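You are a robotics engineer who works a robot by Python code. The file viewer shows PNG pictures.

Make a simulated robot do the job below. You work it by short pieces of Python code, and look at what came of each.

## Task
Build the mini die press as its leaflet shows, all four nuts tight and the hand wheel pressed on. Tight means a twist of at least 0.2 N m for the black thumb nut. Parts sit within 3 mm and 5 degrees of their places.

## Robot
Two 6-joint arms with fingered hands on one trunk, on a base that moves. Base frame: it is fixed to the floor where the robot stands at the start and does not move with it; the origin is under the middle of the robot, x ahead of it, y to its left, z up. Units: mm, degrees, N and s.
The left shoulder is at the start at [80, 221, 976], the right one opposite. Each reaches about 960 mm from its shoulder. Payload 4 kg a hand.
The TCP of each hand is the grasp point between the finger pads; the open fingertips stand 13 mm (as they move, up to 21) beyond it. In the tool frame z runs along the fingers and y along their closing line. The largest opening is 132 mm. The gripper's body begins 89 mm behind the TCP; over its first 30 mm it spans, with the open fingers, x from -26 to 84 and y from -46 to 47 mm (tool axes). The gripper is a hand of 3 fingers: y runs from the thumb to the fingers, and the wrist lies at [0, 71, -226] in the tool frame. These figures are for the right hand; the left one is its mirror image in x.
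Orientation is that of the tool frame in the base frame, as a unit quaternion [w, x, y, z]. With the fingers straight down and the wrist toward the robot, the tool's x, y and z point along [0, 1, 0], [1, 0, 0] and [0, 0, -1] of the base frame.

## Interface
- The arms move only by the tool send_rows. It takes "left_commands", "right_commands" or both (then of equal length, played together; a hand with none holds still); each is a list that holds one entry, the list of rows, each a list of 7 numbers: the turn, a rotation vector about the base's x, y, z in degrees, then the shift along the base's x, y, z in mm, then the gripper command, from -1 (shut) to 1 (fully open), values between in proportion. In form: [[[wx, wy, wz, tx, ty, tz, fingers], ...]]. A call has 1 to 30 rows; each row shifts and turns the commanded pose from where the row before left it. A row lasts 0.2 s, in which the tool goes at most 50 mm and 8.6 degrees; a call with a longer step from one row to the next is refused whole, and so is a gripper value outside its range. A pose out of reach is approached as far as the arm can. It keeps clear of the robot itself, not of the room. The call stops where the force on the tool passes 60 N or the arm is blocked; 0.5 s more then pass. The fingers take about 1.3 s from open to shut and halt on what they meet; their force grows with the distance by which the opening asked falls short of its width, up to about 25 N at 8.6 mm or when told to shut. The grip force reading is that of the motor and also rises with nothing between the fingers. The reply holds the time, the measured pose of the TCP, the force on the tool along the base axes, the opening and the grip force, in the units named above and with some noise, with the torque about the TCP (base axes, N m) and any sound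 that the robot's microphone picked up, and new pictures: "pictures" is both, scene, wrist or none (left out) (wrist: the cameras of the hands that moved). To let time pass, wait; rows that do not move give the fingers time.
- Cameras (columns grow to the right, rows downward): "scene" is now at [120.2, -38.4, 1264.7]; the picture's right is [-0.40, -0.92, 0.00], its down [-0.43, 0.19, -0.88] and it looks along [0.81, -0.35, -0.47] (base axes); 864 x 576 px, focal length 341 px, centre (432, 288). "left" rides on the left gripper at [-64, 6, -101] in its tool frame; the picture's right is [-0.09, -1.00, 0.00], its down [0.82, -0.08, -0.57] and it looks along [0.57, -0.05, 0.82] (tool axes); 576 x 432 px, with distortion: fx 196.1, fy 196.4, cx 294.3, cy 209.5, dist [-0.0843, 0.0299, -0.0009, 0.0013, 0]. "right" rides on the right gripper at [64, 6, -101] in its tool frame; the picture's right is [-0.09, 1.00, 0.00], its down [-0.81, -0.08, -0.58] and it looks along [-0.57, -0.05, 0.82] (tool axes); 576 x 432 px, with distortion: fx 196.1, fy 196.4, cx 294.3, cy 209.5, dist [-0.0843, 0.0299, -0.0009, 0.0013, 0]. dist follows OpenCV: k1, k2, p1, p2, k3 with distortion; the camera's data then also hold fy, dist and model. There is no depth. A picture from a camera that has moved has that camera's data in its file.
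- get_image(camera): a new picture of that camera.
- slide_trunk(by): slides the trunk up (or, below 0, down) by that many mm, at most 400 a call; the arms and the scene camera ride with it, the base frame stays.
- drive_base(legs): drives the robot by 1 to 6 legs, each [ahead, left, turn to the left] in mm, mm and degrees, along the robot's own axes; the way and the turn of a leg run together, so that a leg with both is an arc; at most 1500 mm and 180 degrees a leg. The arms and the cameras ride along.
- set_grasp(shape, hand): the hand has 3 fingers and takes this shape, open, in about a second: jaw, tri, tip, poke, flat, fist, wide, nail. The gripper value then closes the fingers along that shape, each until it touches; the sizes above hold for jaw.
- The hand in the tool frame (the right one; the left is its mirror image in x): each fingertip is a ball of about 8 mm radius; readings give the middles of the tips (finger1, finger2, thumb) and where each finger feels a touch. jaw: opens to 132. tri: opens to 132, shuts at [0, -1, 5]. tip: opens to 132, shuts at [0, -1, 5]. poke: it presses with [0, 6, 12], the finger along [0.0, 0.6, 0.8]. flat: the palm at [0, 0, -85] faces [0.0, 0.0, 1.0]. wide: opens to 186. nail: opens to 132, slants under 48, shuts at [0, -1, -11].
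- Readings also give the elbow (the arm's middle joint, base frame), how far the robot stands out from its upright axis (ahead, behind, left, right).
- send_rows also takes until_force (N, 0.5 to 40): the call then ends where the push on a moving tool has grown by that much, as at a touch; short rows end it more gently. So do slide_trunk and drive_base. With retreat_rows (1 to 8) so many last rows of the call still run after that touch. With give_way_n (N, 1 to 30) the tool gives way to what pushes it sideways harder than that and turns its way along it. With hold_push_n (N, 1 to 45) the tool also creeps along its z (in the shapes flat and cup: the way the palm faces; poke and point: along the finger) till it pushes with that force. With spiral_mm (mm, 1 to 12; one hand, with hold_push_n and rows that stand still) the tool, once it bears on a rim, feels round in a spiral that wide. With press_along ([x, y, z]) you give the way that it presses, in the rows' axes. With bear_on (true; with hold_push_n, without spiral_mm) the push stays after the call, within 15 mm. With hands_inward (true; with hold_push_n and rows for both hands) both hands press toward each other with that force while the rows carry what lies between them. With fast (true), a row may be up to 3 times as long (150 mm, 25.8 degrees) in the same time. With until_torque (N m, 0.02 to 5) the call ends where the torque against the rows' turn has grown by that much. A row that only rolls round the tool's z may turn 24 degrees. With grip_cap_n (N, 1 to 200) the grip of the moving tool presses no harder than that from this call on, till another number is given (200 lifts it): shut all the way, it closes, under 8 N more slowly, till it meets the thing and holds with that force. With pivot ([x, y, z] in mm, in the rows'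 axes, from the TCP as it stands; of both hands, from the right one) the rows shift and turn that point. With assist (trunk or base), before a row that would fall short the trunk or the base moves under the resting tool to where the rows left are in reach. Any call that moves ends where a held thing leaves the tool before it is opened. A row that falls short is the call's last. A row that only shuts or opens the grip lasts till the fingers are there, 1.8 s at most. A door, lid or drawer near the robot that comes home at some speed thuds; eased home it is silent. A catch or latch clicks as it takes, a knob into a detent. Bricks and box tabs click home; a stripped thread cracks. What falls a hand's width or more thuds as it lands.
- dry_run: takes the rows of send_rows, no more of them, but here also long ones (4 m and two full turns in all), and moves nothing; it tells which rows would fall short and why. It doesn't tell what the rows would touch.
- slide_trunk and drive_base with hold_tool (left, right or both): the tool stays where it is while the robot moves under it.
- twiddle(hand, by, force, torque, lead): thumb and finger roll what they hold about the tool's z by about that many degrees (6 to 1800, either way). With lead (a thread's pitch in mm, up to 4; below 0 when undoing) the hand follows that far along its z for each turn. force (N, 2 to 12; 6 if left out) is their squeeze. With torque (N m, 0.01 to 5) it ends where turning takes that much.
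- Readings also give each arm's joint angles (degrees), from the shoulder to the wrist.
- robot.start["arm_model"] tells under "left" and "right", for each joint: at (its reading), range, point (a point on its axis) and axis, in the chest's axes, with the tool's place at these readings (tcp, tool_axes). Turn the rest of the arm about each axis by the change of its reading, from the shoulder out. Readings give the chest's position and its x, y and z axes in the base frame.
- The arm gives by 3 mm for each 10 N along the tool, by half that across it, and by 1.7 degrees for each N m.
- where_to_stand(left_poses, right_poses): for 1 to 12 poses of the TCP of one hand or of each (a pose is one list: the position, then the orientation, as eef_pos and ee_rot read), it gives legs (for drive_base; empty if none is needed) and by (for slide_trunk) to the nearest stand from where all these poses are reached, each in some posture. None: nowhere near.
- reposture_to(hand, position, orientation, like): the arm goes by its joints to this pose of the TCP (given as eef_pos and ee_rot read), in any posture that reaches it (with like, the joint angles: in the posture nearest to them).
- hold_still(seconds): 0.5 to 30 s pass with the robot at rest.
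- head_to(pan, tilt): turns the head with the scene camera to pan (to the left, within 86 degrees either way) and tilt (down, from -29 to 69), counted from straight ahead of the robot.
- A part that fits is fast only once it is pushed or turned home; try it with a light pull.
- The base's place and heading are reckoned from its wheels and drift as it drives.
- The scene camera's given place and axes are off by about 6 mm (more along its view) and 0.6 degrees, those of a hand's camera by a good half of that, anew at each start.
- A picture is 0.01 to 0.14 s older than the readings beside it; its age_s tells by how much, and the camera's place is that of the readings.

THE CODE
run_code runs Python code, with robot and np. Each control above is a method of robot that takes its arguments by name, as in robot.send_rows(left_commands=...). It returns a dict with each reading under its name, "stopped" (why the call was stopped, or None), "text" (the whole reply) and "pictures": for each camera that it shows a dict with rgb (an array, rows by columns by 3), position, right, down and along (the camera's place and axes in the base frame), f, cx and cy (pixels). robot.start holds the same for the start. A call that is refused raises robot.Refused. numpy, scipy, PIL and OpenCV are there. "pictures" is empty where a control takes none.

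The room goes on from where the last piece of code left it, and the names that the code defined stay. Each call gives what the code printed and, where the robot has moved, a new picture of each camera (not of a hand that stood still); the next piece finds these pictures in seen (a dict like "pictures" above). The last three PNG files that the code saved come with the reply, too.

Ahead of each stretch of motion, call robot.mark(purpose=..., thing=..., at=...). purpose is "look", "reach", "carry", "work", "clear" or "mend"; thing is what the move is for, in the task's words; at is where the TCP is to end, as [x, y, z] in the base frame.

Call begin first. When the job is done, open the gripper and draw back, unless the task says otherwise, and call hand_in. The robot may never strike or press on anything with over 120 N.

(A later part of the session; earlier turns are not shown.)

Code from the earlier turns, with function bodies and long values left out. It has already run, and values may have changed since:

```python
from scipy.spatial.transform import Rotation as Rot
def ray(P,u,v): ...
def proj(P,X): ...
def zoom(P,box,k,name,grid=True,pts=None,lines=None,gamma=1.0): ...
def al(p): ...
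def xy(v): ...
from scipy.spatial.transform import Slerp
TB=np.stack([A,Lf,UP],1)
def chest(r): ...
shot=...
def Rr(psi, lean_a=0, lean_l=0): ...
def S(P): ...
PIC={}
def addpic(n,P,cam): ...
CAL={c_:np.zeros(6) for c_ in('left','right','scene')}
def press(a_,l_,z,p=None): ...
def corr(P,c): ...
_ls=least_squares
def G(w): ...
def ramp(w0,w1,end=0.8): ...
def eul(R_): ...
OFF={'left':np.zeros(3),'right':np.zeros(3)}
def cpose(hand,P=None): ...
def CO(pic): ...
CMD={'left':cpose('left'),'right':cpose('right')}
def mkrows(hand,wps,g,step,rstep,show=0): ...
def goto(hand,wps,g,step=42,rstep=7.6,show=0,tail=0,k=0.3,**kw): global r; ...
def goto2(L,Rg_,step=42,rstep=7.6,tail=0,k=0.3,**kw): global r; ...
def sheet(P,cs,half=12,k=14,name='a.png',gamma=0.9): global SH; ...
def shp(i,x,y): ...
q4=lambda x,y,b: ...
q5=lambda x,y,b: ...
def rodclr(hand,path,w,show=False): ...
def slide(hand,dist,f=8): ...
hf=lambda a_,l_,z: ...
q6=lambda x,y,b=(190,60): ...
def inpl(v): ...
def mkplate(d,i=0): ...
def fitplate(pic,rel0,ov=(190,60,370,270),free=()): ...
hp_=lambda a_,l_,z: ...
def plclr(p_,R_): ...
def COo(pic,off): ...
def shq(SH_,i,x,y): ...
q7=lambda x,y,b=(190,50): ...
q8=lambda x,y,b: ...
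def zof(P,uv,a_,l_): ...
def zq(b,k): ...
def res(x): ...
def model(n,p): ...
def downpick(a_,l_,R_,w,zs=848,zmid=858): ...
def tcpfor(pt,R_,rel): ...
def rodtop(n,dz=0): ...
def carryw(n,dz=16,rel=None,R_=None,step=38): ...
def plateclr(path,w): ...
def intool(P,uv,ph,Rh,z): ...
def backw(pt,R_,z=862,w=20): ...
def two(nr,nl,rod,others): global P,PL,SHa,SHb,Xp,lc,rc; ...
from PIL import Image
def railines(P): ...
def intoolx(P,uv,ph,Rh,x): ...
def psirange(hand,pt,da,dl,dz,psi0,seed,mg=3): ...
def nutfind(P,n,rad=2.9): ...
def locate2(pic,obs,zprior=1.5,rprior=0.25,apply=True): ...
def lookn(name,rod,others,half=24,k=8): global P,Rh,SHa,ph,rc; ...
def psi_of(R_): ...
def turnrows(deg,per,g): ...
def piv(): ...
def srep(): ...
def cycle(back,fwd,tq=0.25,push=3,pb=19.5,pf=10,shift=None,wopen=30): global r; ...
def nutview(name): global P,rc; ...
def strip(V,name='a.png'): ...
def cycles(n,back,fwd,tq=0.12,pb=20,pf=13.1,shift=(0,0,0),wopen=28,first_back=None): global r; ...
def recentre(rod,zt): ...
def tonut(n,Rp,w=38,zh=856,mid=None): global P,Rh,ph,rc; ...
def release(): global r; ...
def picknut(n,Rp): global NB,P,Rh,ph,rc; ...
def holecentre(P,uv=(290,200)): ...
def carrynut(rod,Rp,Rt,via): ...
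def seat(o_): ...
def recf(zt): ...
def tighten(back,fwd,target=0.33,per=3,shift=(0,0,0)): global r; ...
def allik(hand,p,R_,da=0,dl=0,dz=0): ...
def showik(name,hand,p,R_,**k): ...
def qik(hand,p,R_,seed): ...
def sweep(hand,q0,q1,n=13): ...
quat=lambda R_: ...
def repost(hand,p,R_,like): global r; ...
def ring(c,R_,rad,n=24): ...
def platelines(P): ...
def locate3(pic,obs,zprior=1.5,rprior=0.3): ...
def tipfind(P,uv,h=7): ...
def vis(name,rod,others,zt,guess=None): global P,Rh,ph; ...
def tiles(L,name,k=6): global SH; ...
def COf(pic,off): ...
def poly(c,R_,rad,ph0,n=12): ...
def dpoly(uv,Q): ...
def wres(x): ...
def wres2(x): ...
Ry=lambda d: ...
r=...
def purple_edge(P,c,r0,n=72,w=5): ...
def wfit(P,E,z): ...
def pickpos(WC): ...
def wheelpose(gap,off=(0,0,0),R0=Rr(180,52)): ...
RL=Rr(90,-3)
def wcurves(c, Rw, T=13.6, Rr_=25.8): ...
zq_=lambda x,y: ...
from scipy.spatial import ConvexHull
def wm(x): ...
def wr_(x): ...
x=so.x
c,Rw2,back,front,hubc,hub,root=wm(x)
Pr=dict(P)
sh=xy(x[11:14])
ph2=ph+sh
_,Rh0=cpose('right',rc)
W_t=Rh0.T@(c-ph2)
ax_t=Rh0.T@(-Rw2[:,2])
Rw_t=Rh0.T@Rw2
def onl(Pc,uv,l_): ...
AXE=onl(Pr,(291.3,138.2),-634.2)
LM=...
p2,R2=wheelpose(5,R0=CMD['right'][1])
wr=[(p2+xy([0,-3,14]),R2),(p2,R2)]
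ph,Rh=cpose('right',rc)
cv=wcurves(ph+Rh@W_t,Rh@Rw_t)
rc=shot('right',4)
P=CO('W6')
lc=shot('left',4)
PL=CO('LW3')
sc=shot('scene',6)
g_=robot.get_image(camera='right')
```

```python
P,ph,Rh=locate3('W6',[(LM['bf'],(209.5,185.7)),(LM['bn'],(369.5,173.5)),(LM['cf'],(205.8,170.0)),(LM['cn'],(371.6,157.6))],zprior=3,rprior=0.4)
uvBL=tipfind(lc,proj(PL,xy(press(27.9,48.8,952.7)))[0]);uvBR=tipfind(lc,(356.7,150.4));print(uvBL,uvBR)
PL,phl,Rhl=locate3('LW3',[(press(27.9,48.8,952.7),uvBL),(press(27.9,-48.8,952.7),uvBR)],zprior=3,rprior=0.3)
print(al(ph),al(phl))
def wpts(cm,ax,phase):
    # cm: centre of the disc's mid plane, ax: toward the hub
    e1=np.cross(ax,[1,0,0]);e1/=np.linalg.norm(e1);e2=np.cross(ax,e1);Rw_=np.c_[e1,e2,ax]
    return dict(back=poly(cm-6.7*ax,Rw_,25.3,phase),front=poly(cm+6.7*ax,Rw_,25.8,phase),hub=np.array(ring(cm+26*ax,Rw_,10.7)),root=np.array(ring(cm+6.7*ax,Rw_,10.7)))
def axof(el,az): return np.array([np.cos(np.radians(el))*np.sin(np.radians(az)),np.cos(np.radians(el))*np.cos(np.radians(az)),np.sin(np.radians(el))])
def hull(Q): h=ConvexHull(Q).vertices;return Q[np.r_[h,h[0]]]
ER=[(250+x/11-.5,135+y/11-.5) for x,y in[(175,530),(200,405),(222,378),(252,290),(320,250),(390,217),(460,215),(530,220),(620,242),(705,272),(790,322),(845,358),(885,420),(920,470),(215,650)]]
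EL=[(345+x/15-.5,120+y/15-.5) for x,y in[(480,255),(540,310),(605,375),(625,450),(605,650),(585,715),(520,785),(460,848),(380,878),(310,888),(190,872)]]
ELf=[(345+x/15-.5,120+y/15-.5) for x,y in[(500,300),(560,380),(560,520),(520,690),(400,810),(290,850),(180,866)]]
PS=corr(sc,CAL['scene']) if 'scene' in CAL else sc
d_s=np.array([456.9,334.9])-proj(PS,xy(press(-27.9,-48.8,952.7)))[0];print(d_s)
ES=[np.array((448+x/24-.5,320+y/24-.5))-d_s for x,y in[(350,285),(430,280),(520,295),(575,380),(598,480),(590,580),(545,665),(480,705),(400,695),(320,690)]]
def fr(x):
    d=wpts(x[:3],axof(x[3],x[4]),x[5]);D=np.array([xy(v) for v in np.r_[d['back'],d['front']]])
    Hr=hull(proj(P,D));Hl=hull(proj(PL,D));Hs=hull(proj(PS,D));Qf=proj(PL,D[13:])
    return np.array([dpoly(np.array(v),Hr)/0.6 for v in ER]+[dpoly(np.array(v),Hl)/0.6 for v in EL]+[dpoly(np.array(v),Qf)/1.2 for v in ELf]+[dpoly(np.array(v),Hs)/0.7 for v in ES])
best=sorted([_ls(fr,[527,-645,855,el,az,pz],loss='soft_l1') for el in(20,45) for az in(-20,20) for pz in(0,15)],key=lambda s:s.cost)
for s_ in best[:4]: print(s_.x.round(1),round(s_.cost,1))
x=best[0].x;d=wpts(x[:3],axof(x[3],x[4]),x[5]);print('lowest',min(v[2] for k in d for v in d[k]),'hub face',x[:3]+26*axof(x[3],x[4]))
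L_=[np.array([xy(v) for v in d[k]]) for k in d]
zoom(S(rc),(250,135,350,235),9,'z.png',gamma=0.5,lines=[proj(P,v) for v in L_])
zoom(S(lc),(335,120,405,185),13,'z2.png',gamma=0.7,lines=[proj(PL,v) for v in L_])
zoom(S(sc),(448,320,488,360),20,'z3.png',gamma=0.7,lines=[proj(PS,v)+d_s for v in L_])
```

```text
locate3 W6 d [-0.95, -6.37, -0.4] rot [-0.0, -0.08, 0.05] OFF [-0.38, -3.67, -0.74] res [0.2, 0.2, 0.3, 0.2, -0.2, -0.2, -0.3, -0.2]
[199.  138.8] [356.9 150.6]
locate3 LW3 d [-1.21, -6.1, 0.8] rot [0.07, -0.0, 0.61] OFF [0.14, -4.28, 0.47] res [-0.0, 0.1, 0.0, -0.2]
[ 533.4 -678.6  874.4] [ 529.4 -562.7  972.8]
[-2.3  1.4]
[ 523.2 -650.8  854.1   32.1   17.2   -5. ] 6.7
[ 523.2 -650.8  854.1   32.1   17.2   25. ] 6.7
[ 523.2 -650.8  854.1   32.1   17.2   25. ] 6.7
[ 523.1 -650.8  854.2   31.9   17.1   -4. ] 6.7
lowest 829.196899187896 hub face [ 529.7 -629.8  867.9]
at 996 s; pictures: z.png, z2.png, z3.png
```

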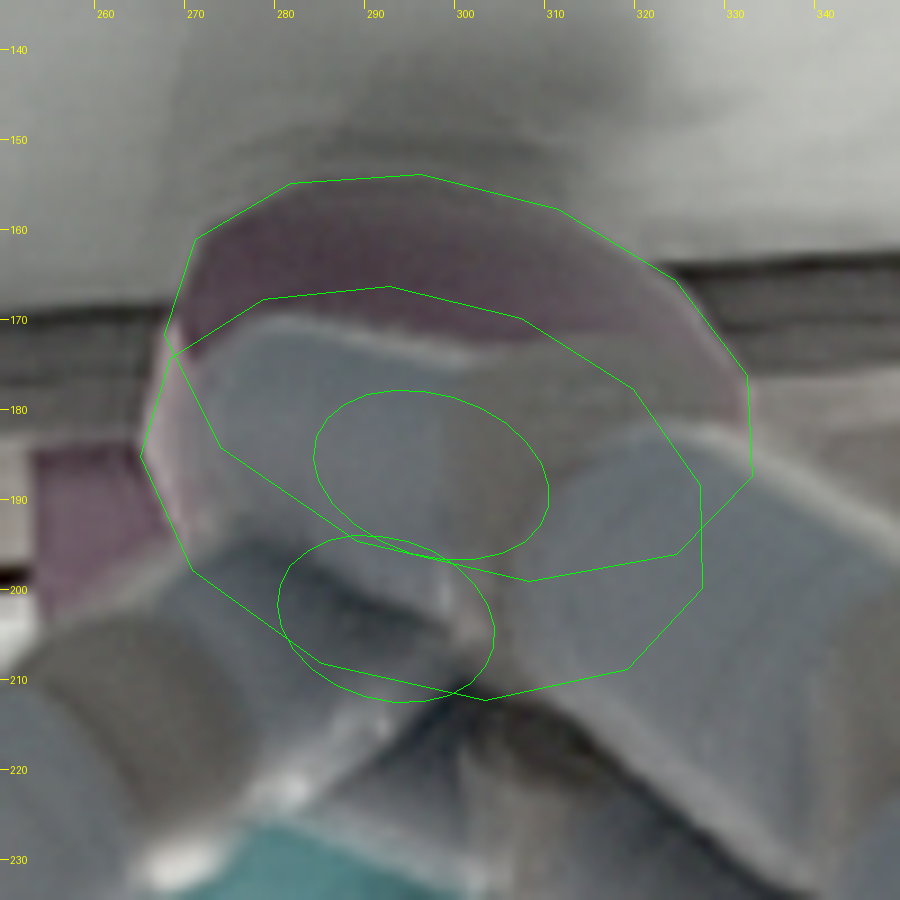

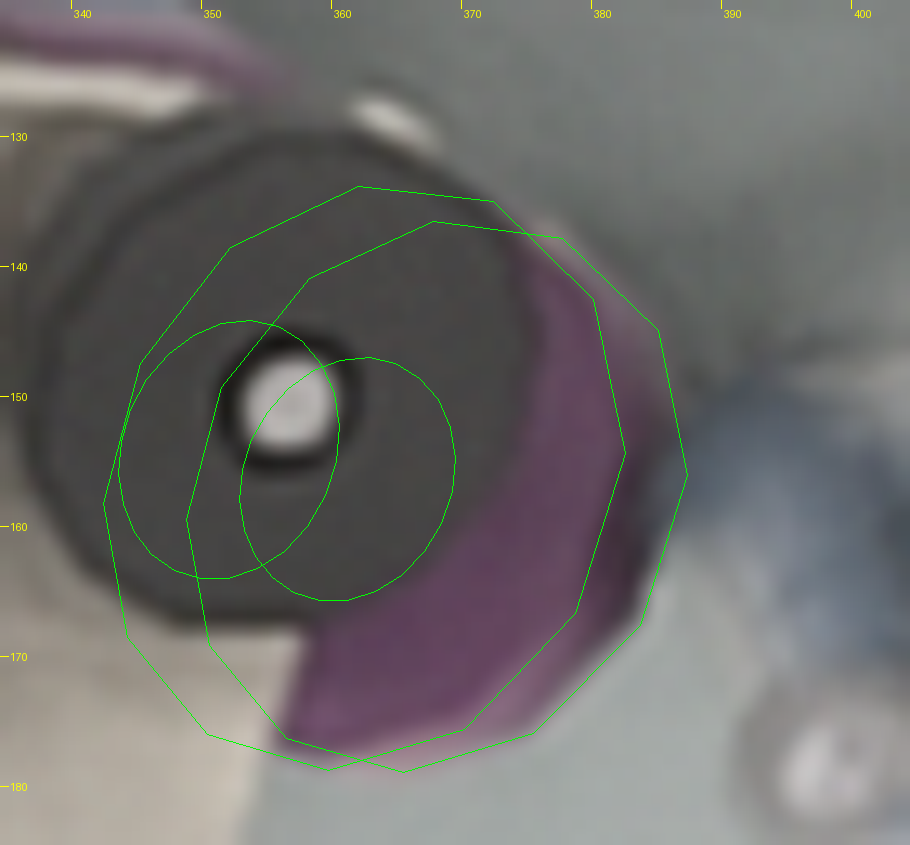

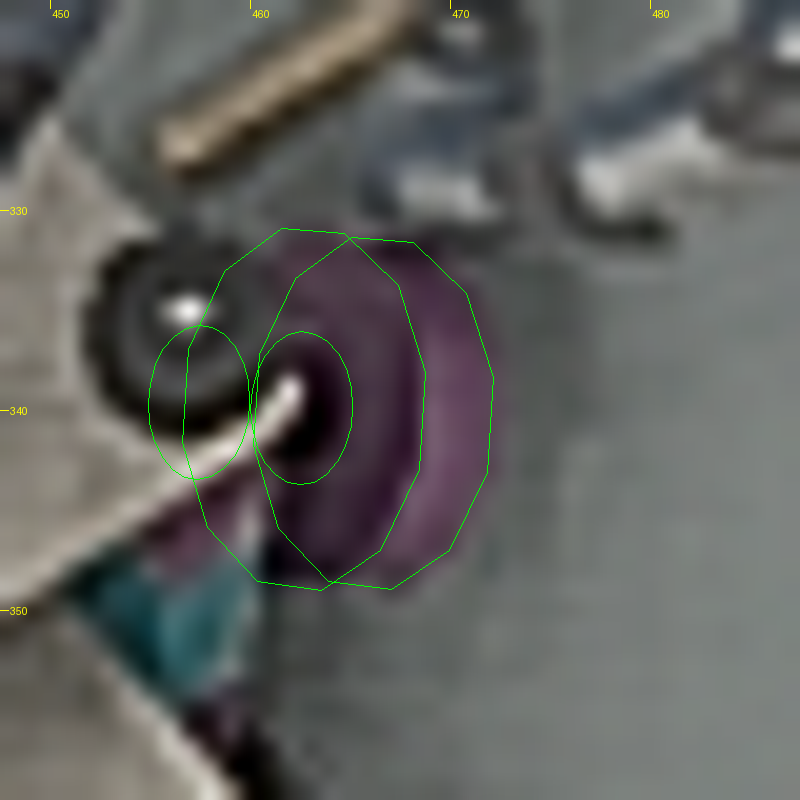

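```python
r=robot.hold_still(seconds=0.5);print(r['text'])
lc2=shot('left',4)
A1=PIC['LW1'][0]
zoom(S(A1),(0,110,130,240),6,'z.png',gamma=0.8);zoom(S(lc2),(0,110,130,240),6,'z2.png',gamma=0.8)
Image.fromarray(lc2['rgb']).resize((1152,864),Image.BICUBIC).save('z3.png')
```

```text
clock: 1000.7
left_eef_pos: [689.6, -339.8, 973.4]
left_ee_rot: [0.003, -0.175, 0.984, -0.027]
left_force: [0.0, -0.7, 0.2]
left_mean force: [-0.48, -0.27, -0.14]
left_torque: [0.0, 0.03, 0.01]
left_gripper_width: 10.7
left_grasp_force: 0.1
left_shape: jaw
left_fingertips: [[-11.3, 12.7, 5.1], [11.6, 13.5, 4.5], [0.0, -13.7, 3.8]]
left_joint angles: [-51.3, 41.2, 0.0, 57.8, 27.9, -65.4, 137.4]
left_elbow: [361.4, -79.4, 1181.3]
right_eef_pos: [734.7, -448.2, 874.2]
right_ee_rot: [-0.222, 0.765, -0.498, -0.343]
right_force: [-1.0, 0.4, -0.3]
right_mean force: [0.0, 0.24, 0.36]
right_torque: [-0.02, -0.02, 0.03]
right_gripper_width: 0.3
right_grasp_force: 25.2
right_shape: tip
right_fingertips: [[12.2, -4.8, 1.2], [-11.6, -4.7, 1.7], [0.2, 5.9, -1.2]]
right_joint angles: [51.1, 26.6, 0.0, 54.3, 58.6, -91.1, 138.8]
right_elbow: [453.0, -456.2, 1119.3]
trunk travel left (down, up): [-690.0, 150.0]
robot x, y, heading: [131.4, -174.4, 20.1]
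stands out: [560.0, 290.0, 319.0, 700.0]
chest position: [131.5, -175.0, 1438.0]
chest axes: [[0.94, 0.3412, -0.0023], [-0.3412, 0.94, 0.0024], [0.003, -0.0015, 1.0]]
head pan, tilt: [-36.1, 49.9]
at 1002 s; pictures: scene, z.png, z2.png, z3.png
```

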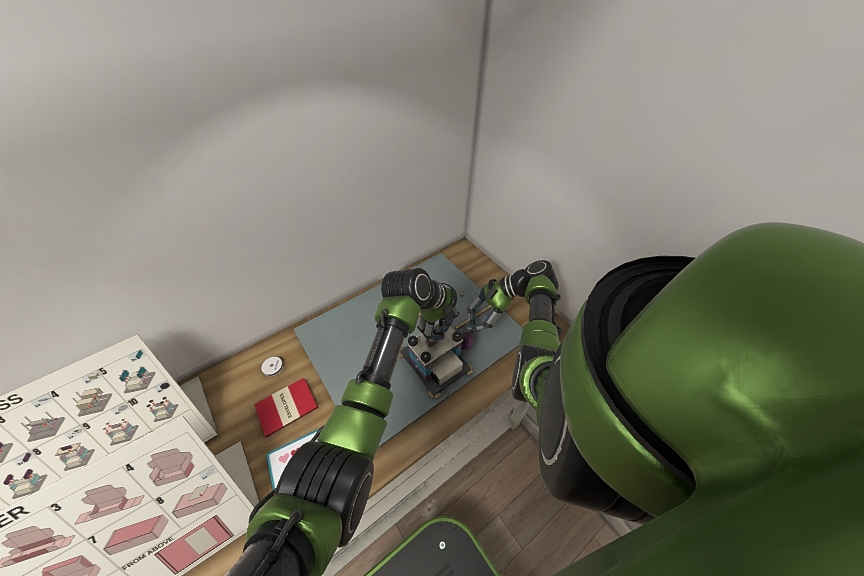

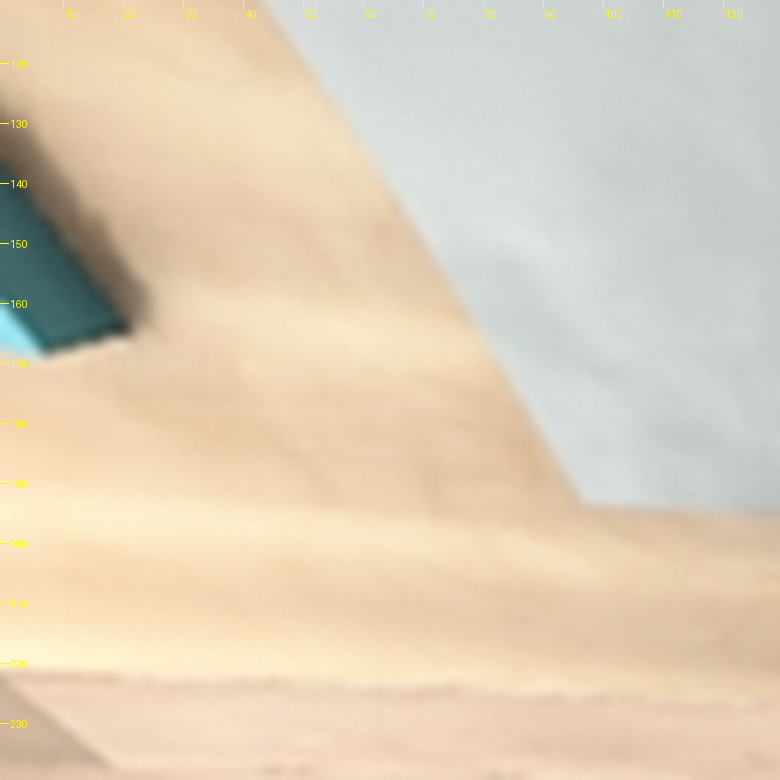

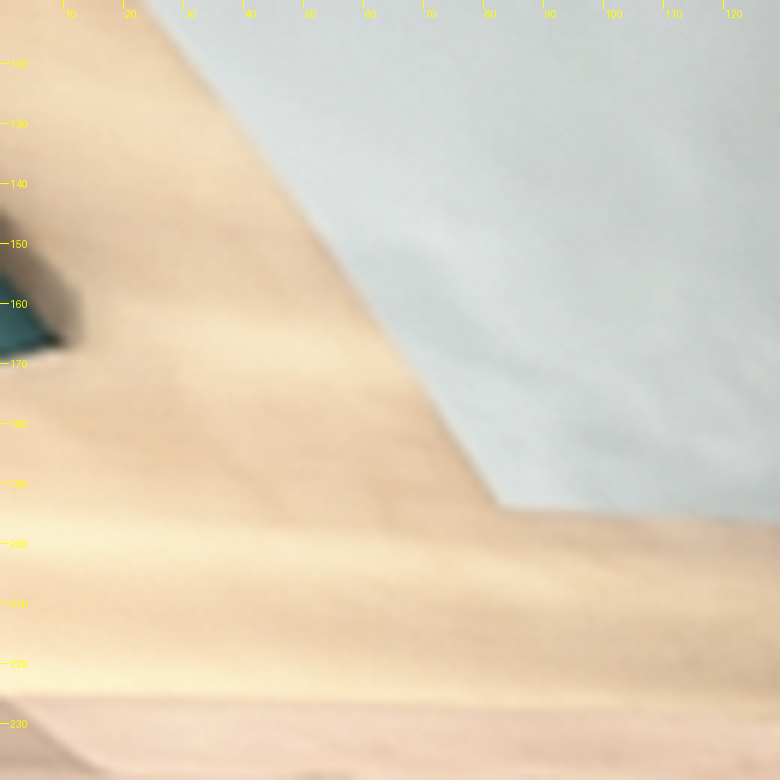

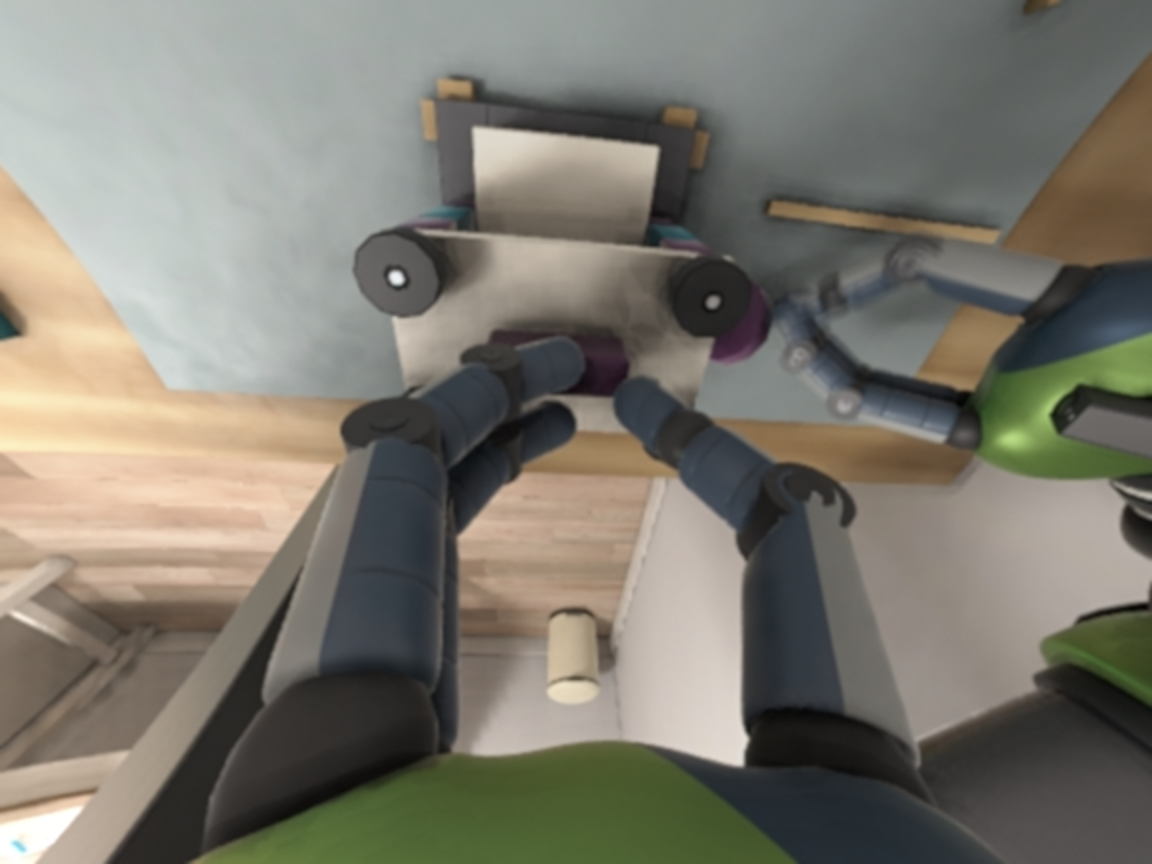

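```python
XW=best[0].x.copy()
def wframe(x):
    ax=axof(x[3],x[4]);e1=np.cross(ax,[1,0,0]);e1/=np.linalg.norm(e1);return ax,e1,np.cross(ax,e1)
def gripE(x,ang,up=0.,back=0.,th=0.):
    ax,e1,e2=wframe(x);y=np.cos(np.radians(ang))*e1+np.sin(np.radians(ang))*e2;X=-ax;z=np.cross(X,y)
    R_=np.c_[X,y,z]@Ry(-th)
    return x[:3]-(4.6+up+back)*R_[:,2]-0.5*y,TB@R_
c0,Rc0=chest(r)
for ang in(70,100):
    p,R_=gripE(XW,ang);print(ang,p.round(1),(TB.T@R_).round(2).tolist())
    for nm,t in(('f1',[12,41,5]),('f2',[-12,41,5]),('th',[0,-42,4]),('fk',[12,60,-42]),('fk2',[-12,60,-42]),('tk',[0,-60,-42]),('cam',[84,6,-89])): print('  ',nm,(p+TB.T@R_@t).round(1))
    showik('grip','right',p,R_);showik('pre','right',gripE(XW,ang,back=35)[0],R_)
for ln in(0,8):
  for ll in(-15,0,15):
    showik('ins %d %d'%(ln,ll),'right',np.array([531,-665,874.]),Rr(180,ln,ll));showik('  home','right',np.array([531,-641,874.]),Rr(180,ln,ll))
```

```text
70 [ 522.1 -653.1  858. ] [[-0.25, -0.91, 0.33], [-0.81, 0.38, 0.44], [-0.53, -0.16, -0.83]]
   f1 [ 483.4 -644.8  841.1]
   f2 [ 489.5 -625.4  853.8]
   th [ 561.6 -667.5  861.3]
   fk [ 450.6 -658.3  877.3]
   fk2 [ 456.6 -638.9  890. ]
   tk [ 562.8 -694.8  902.4]
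   cam [ 466.1 -758.2  886.7]
grip           [50, 0, 91, 52, -64, 150] m22 | [50, 0, 91, -128, 64, -30] m36 [([165.0, -461.0, 1063.0], [383.0, -726.0, 1035.0])]
pre            [53, 1, 96, 51, -69, 152] m20 | [53, 1, 96, -129, 69, -28] m35 [([166.0, -465.0, 1063.0], [371.0, -741.0, 1064.0])]
100 [ 524.4 -653.5  857.7] [[-0.25, -0.95, -0.17], [-0.81, 0.11, 0.58], [-0.53, 0.28, -0.8]]
   f1 [ 481.5 -655.8  858.8]
   f2 [ 487.5 -636.4  871.6]
   th [ 563.8 -655.9  842.7]
   fk [ 471.3 -680.8  901.7]
   fk2 [ 477.3 -661.3  914.5]
   tk [ 588.7 -684.4  874.4]
   cam [ 512.6 -772.2  885.9]
grip           [44, 18, 72, 37, -85, 158] m14 | [44, 18, 72, -143, 85, -22] m21 [([250.0, -537.0, 1093.0], [495.0, -776.0, 1058.0])]
pre            [45, 21, 73, 37, -89, 159] m13 | [45, 21, 73, -143, 89, -21] m21 [([259.0, -551.0, 1101.0], [501.0, -796.0, 1086.0])]
ins 0 -15      [41, -4, 103, 40, -59, 130] m42 | [41, -4, 103, -140, 59, -50] m24 [([147.0, -437.0, 1061.0], [404.0, -665.0, 1074.0])]
  home         [38, -7, 105, 38, -57, 132] m40 | [38, -7, 105, -142, 57, -48] m22 [([135.0, -427.0, 1061.0], [404.0, -641.0, 1074.0])]
ins 0 0        [36, 3, 100, 24, -70, 142] m30 | [36, 3, 100, -156, 70, -38] m8 [([184.0, -463.0, 1065.0], [460.0, -665.0, 1100.0])]
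  home         [33, 1, 102, 22, -69, 145] m27 | [33, 1, 102, -158, 69, -35] m6 [([174.0, -453.0, 1063.0], [460.0, -641.0, 1100.0])]
ins 0 15       [31, 11, 92, 13, -81, 149] m23 | [31, 11, 92, -167, 81, -31] m-3 [([230.0, -486.0, 1076.0], [521.0, -665.0, 1110.0])]
  home         [29, 9, 94, 12, -81, 151] m21 | [29, 9, 94, -168, 81, -29] m-4 [([222.0, -476.0, 1072.0], [521.0, -641.0, 1110.0])]
ins 8 -15      [45, -1, 99, 46, -65, 129] m43 | [45, -1, 99, -134, 65, -51] m30 [([162.0, -453.0, 1062.0], [405.0, -696.0, 1071.0])]
  home         [42, -3, 102, 45, -63, 132] m40 | [42, -3, 102, -135, 63, -48] m29 [([151.0, -440.0, 1061.0], [405.0, -672.0, 1071.0])]
ins 8 0        [39, 6, 96, 31, -74, 142] m30 | [39, 6, 96, -149, 74, -38] m15 [([197.0, -477.0, 1068.0], [460.0, -696.0, 1097.0])]
  home         [37, 3, 99, 29, -73, 145] m27 | [37, 3, 99, -151, 73, -36] m13 [([187.0, -466.0, 1065.0], [460.0, -672.0, 1097.0])]
ins 8 15       [35, 13, 88, 19, -84, 150] m22 | [35, 13, 88, -161, 84, -30] m3 [([239.0, -500.0, 1081.0], [520.0, -696.0, 1108.0])]
  home         [32, 11, 91, 19, -83, 152] m20 | [32, 11, 91, -161, 83, -28] m3 [([231.0, -488.0, 1077.0], [520.0, -672.0, 1108.0])]
at 1002 s; pictures: none, as the robot has not moved
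```

```python
CMD['right']=cpose('right');CMD['left']=cpose('left');pp_,RR_=CMD['right']
pg,Rg=gripE(XW,70,up=1.5);ppre=gripE(XW,70,up=1.5,back=38)[0]
Rm=Slerp([0,1],Rot.from_matrix([RR_,Rg]))
wr=[(pp_+xy([0,-10,9]),RR_),(xy([523,-684,896]),Rm(0.55).as_matrix()),(xy(ppre),Rg)]
wl=[(xy(press(0,6,976)),RL),(xy(press(0,26,973)),RL)]
robot.mark(purpose='mend',thing='hand wheel',at=xy(pg).tolist())
goto2((wl,G(10),0,12),(wr,lambda t:-1 if t<0.25 else G(66*min(1,(t-0.15)/0.5)),0,12),tail=1,k=1)
print(r['right_fingertips'],r['right_joint angles'])
rc=shot('right',4);addpic('W7',rc,'right');P=CO('W7')
d=wpts(XW[:3],axof(XW[3],XW[4]),XW[5]);L_=[np.array([xy(v) for v in d[k]]) for k in d]
zoom(S(rc),(194,100,394,300),5,'z.png',gamma=0.6,lines=[proj(P,v) for v in L_],pts=proj(P,[xy(v) for v in list(LM.values())+[AXE]]))
```

```text
rows 5 min margin 35 max joint step 3
rows 7 min margin 20 max joint step 12
t 1008.6 left stopped:None F [-0.4  0.4 -0.1] T [0.01, -0.01, 0.01] w 10.7 g 0.0 at [529.49, -523.81, 974.19] err [-1.28, 0.8, 1.19] rot [-0.15, 0.1, -0.03]
t 1008.6 right stopped:None F [-0.5  0.6 -0.1] T [-0.02, 0.01, -0.02] w 65.1 g 0.0 at [508.96, -670.65, 891.91] err [-0.05, -0.07, 0.96] rot [-0.02, 0.06, 0.1]
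[[12.2, 41.9, 5.6], [-11.8, 40.3, 5.3], [0.5, -41.8, 3.5]] [53.3, 0.6, 0.0, 97.0, 51.1, -69.6, 152.7]
at 1009 s; pictures: scene, right, left, z.png
```

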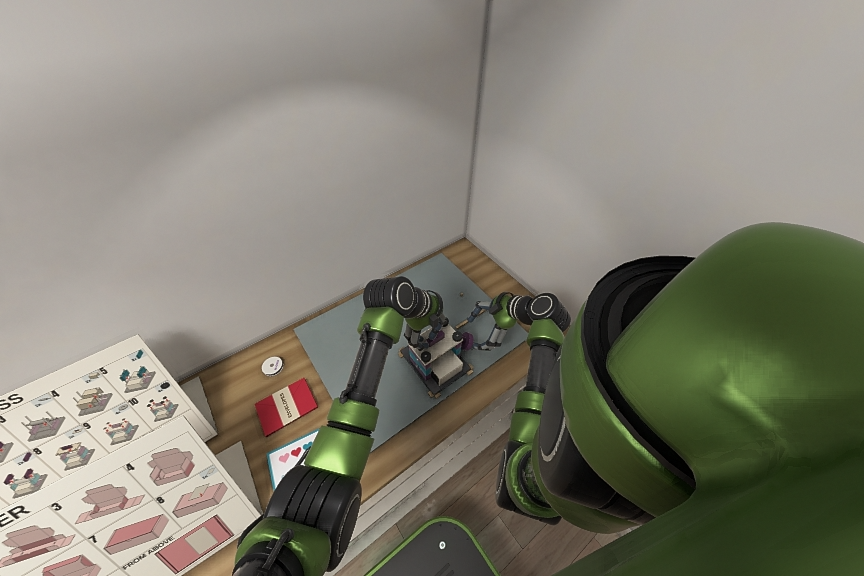

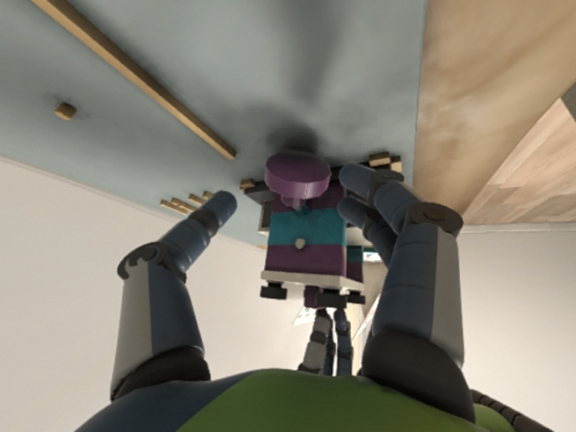

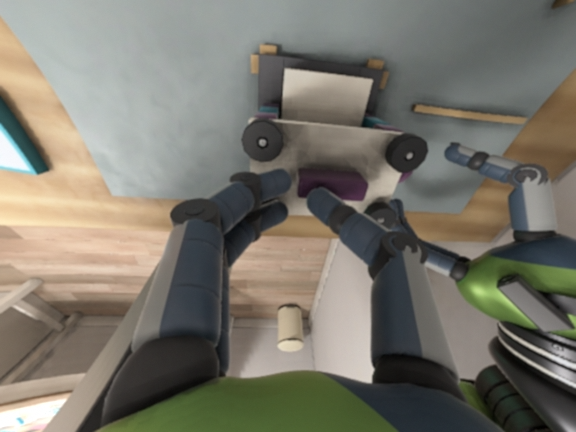

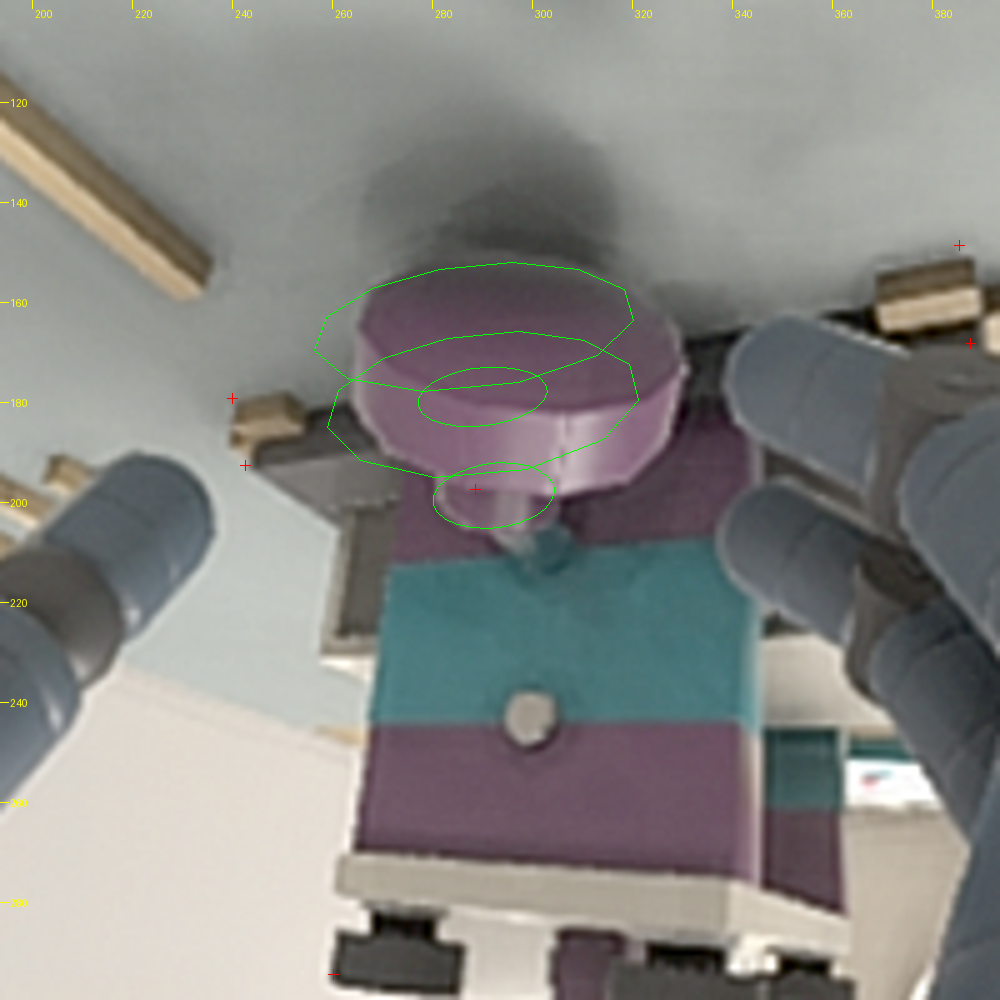

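```python
rc=shot('right',8);addpic('W7',rc,'right');P=CO('W7');sc=shot('scene',8)
zoom(S(rc),(255,140,345,220),12,'z.png',gamma=0.6)
zoom(S(rc),(225,135,405,215),7,'z2.png',gamma=0.6)
zoom(S(sc),(448,320,488,360),22,'z3.png',gamma=0.7)
```

```text
at 1009 s; pictures: z.png, z2.png, z3.png
```

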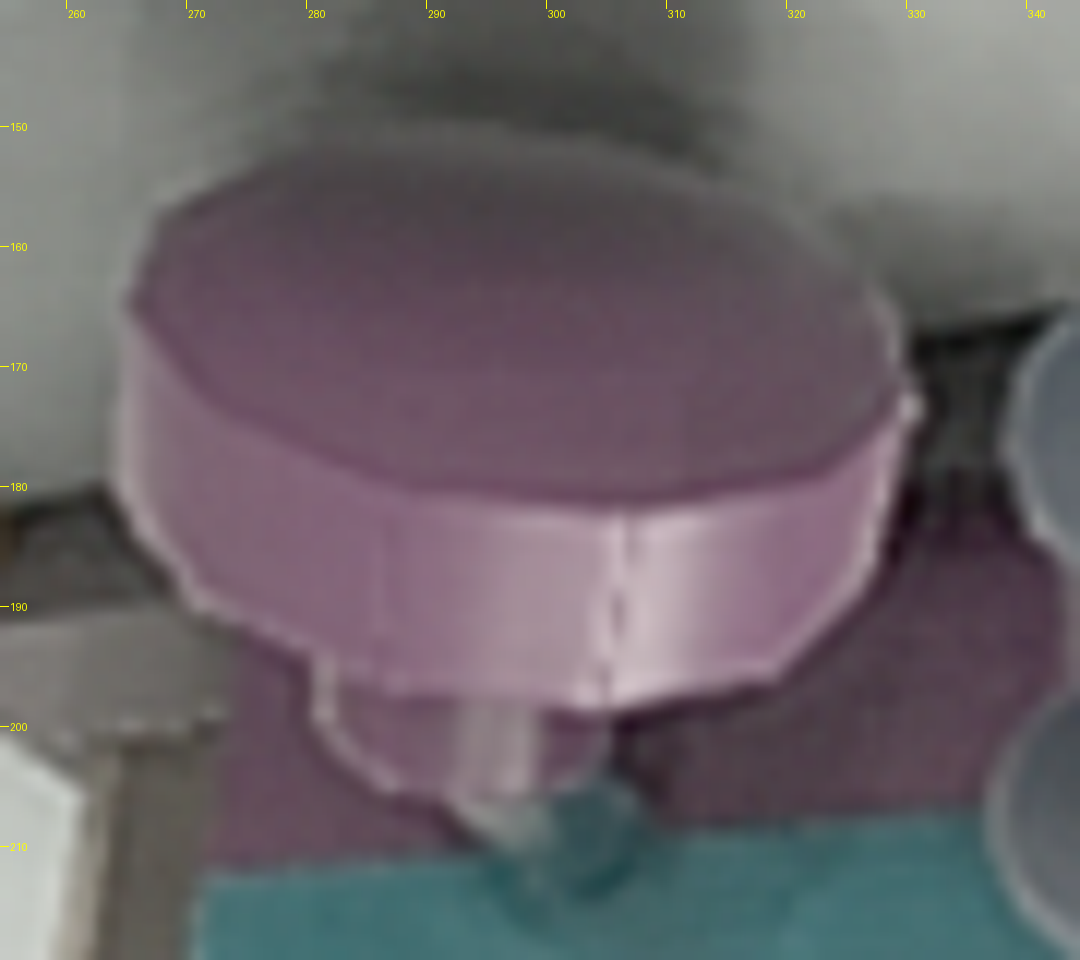

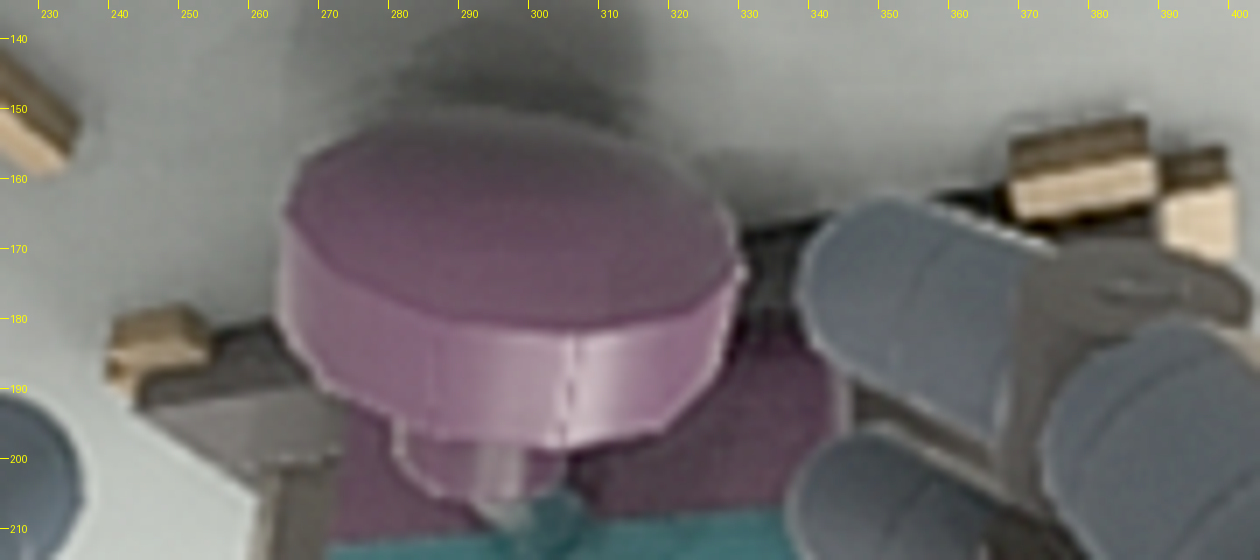

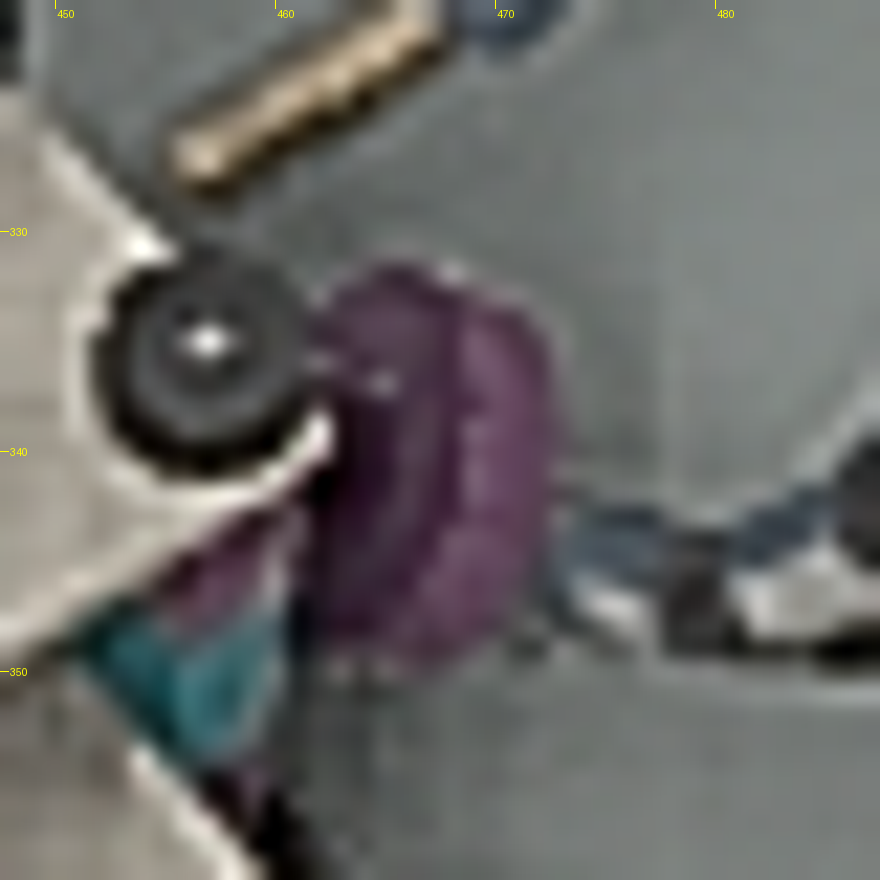

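```python
z7=lambda x,y:(225+x/7-.5,135+y/7-.5)
P,ph,Rh=locate3('W7',[(LM['bf'],z7(138,408)),(LM['cf'],z7(114,316)),(LM['cn'],z7(1146,118)),(np.array([530.5,-606,0])*0+onl(CO('W6'),(294.3,240.7),-606),(299.4,243.0))],zprior=3,rprior=0.4)
z12=lambda x,y:np.array((255+x/12-.5,140+y/12-.5))
VBk=[z12(*v) for v in[(128,305),(210,405),(390,492),(628,512),(822,478),(917,405),(155,216),(295,150)]]
VF=[z12(*v) for v in[(115,490),(193,602),(383,693),(603,713),(779,680),(870,580)]]
EB=[z12(*v) for v in[(400,128),(500,128),(600,138),(720,175),(800,222),(870,290)]]
HUB=[z12(*v) for v in[(312,700),(322,732),(385,792),(450,799),(540,796),(600,752)]]
def wpts(cm,ax,phase,R_=25.7,T=13.6,H=26):
    e1=np.cross(ax,[1,0,0]);e1/=np.linalg.norm(e1);e2=np.cross(ax,e1);Rw_=np.c_[e1,e2,ax]
    return dict(back=poly(cm-T/2*ax,Rw_,R_,phase),front=poly(cm+T/2*ax,Rw_,R_,phase),hub=np.array(ring(cm+H*ax,Rw_,10.7)),root=np.array(ring(cm+T/2*ax,Rw_,10.7)))
def wdraw(P,x): 
    d=wpts(x[:3],axof(x[3],x[4]),x[5],*x[6:9]);return {k:proj(P,[xy(v) for v in d[k]]) for k in d}
def fr2(x,P,VBk,VF,EB,HUB,mat=True):
    Q=wdraw(P,x);o=[]
    for V,k in((VBk,'back'),(VF,'front')):
        for v in V:o+=list((Q[k][np.linalg.norm(Q[k]-v,axis=1).argmin()]-v)/0.5)
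    o+=[dpoly(v,Q['back'])/1.0 for v in EB]+[dpoly(v,hull(np.r_[Q['hub'],Q['root']]))/0.5 for v in HUB]
    o+=[(x[6]-25.7)/0.15,(x[7]-13.6)/0.5,(x[8]-26)/0.7]
    if mat: o.append((min(v[2] for v in wpts(x[:3],axof(x[3],x[4]),x[5],*x[6:9])['back'])-829.6)/0.8)
    return np.array(o)
ss=sorted([_ls(fr2,[518,-650,854,30,25,pz,25.7,13.6,26],args=(P,VBk,VF,EB,HUB),loss='soft_l1') for pz in(0,10,20)],key=lambda s:s.cost)
XW=ss[0].x;print(XW.round(1),ss[0].cost,'hub face',(XW[:3]+XW[8]*axof(XW[3],XW[4])).round(1),ss[0].fun[-1])
print(np.sqrt(np.diag(np.linalg.inv(ss[0].jac.T@ss[0].jac))).round(2).tolist())
zoom(S(rc),(255,140,345,220),12,'z.png',gamma=0.6,lines=list(wdraw(P,XW).values())+[proj(P,[xy(AXE+[5*np.cos(t),dl,5*np.sin(t)]) for t in np.linspace(0,6.3,20)]) for dl in(0,28)])
ax,e1,e2=wframe(XW);h=np.cross([0,0,1.],ax);h/=np.linalg.norm(h);print('horizontal at',np.degrees(np.arctan2(h@e2,h@e1)),'flats',(XW[5]+15)%30+np.array([30,60,90]))
```

```text
locate3 W7 d [0.71, -0.19, -1.24] rot [-0.42, -0.85, 0.05] OFF [0.33, -3.86, -1.99] res [-0.6, -0.0, 0.5, -0.4, -0.4, -0.1, 0.5, 0.9]
[ 517.6 -650.   854.7   28.8   31.3   27.    25.7   13.7   26.3] 13.030168345740423 hub face [ 529.6 -630.3  867.4] -0.10571493554920153
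[0.42, 0.68, 0.47, 0.55, 0.5, 0.66, 0.13, 0.26, 0.45]
horizontal at 73.67573608459293 flats [ 42.  72. 102.]
at 1009 s; pictures: z.png
```

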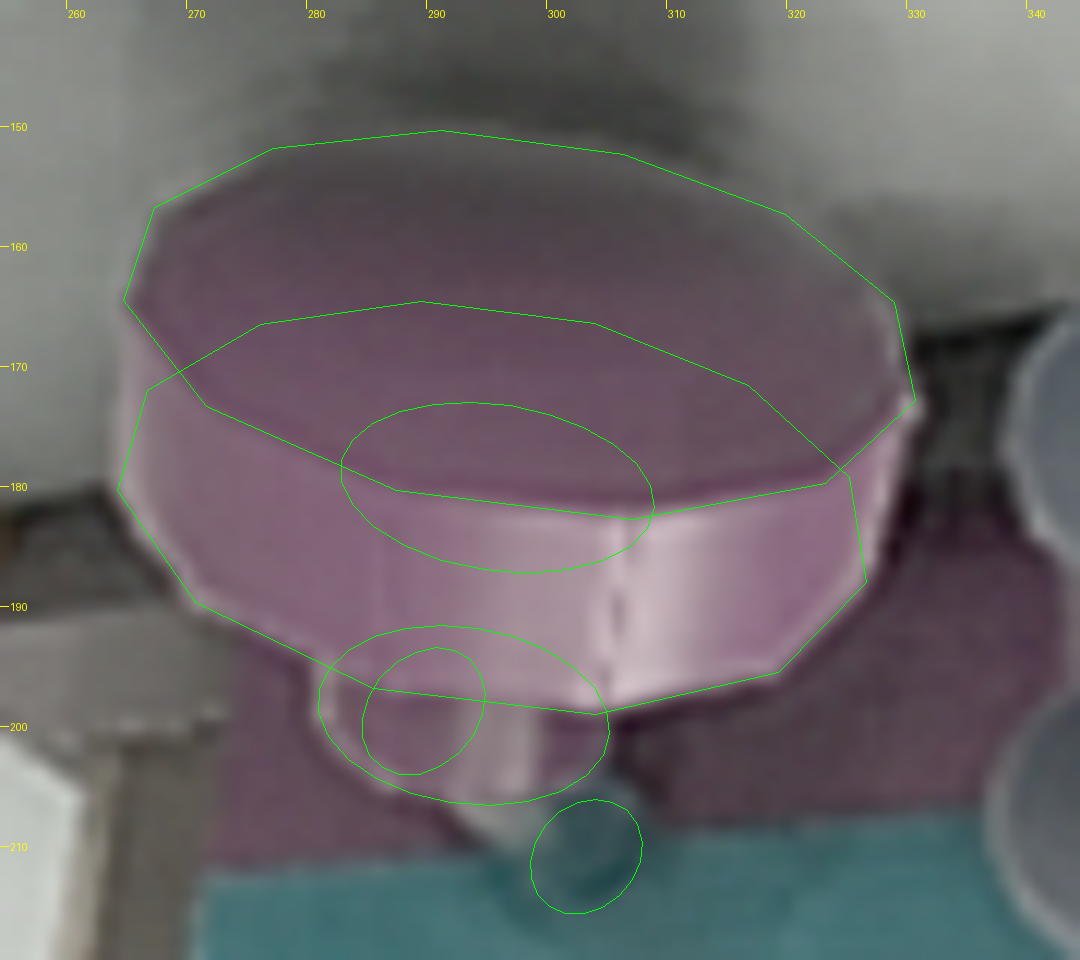

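```python
c0,Rc0=chest(r)
pg,Rg=gripE(XW,72,up=0.5);print(pg.round(1));showik('grip','right',pg,Rg)
for nm,t in(('f1',[12,38,5]),('f2',[-12,38,5]),('th',[0,-39,4]),('fk',[12,58,-42]),('fk2',[-12,58,-42]),('tk',[0,-58,-42]),('cam',[84,6,-89])): print('  ',nm,(pg+TB.T@Rg@t).round(1))
ok=[o for o in allik('right',pg,Rg) if o[0][5]<0][0][1]>7
if ok:
    robot.mark(purpose='mend',thing='hand wheel',at=xy(pg).tolist())
    goto('right',[(xy(gripE(XW,72,up=0.5,back=24)[0]),Rg),(xy(pg),Rg)],ramp(66,61,0.9),step=10,tail=1,k=1)
    rc=shot('right',6);addpic('W8',rc,'right');P=CO('W8');print(r['right_fingertips'],r.get('right_touch'))
    zoom(S(rc),(224,150,364,250),8,'z.png',gamma=0.6,lines=list(wdraw(P,XW).values()))
```

```text
[ 516.6 -652.3  859.2]
grip           [47, -1, 97, 37, -62, 167] m5 | [47, -1, 97, -143, 62, -13] m21 [([161.0, -452.0, 1060.0], [395.0, -704.0, 1055.0])]
   f1 [ 480.4 -639.1  848. ]
   f2 [ 491.3 -621.1  859.6]
   th [ 550.8 -671.4  856.7]
   fk [ 450.5 -647.1  888.7]
   fk2 [ 461.4 -629.2  900.3]
   tk [ 554.2 -699.7  897.4]
   cam [ 448.8 -747.3  896.5]
at 1009 s; pictures: none, as the robot has not moved
```

```python
wps=[(xy(gripE(XW,72,up=0.5,back=24)[0]),Rg),(xy(pg),Rg)]
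rows=mkrows('right',wps,G(61),10,7.6);d=robot.dry_run(right_commands=[rows]);print(d['text'][-400:])
if 'every row is in reach' in d['text']:
    robot.mark(purpose='mend',thing='hand wheel',at=xy(pg).tolist())
    goto('right',wps,ramp(66,61,0.9),step=10,tail=1,k=1)
    rc=shot('right',6);addpic('W8',rc,'right');P=CO('W8');print(r['right_fingertips'],r.get('right_touch'),r['right_joint angles'])
    zoom(S(rc),(224,150,364,250),8,'z.png',gamma=0.6,lines=list(wdraw(P,XW).values()))
    zoom(S(rc),(224,150,364,250),8,'z2.png',gamma=0.6)
```

```text
rows 6 min margin 4 max joint step 8
every row is in reach
right fingertips at the last pose, as now bent (base frame): [[668.0, -430.0, 850.0], [673.0, -410.0, 861.0], [751.0, -437.0, 859.0]]
rows 6 min margin 4 max joint step 8
t 1010.2 right stopped:None F [-0.4 -0.  -0.3] T [0.03, 0.01, -0.02] w 60.8 g 0.1 at [515.4, -654.19, 858.94] err [-1.22, -1.91, -0.23] rot [0.04, -0.1, 0.07]
[[12.5, 37.6, 6.7], [-12.3, 37.9, 4.8], [0.0, -38.7, 4.6]] None [47.0, -1.6, 0.0, 97.3, 37.2, -61.8, 167.1]
at 1010 s; pictures: scene, right, z.png, z2.png
```

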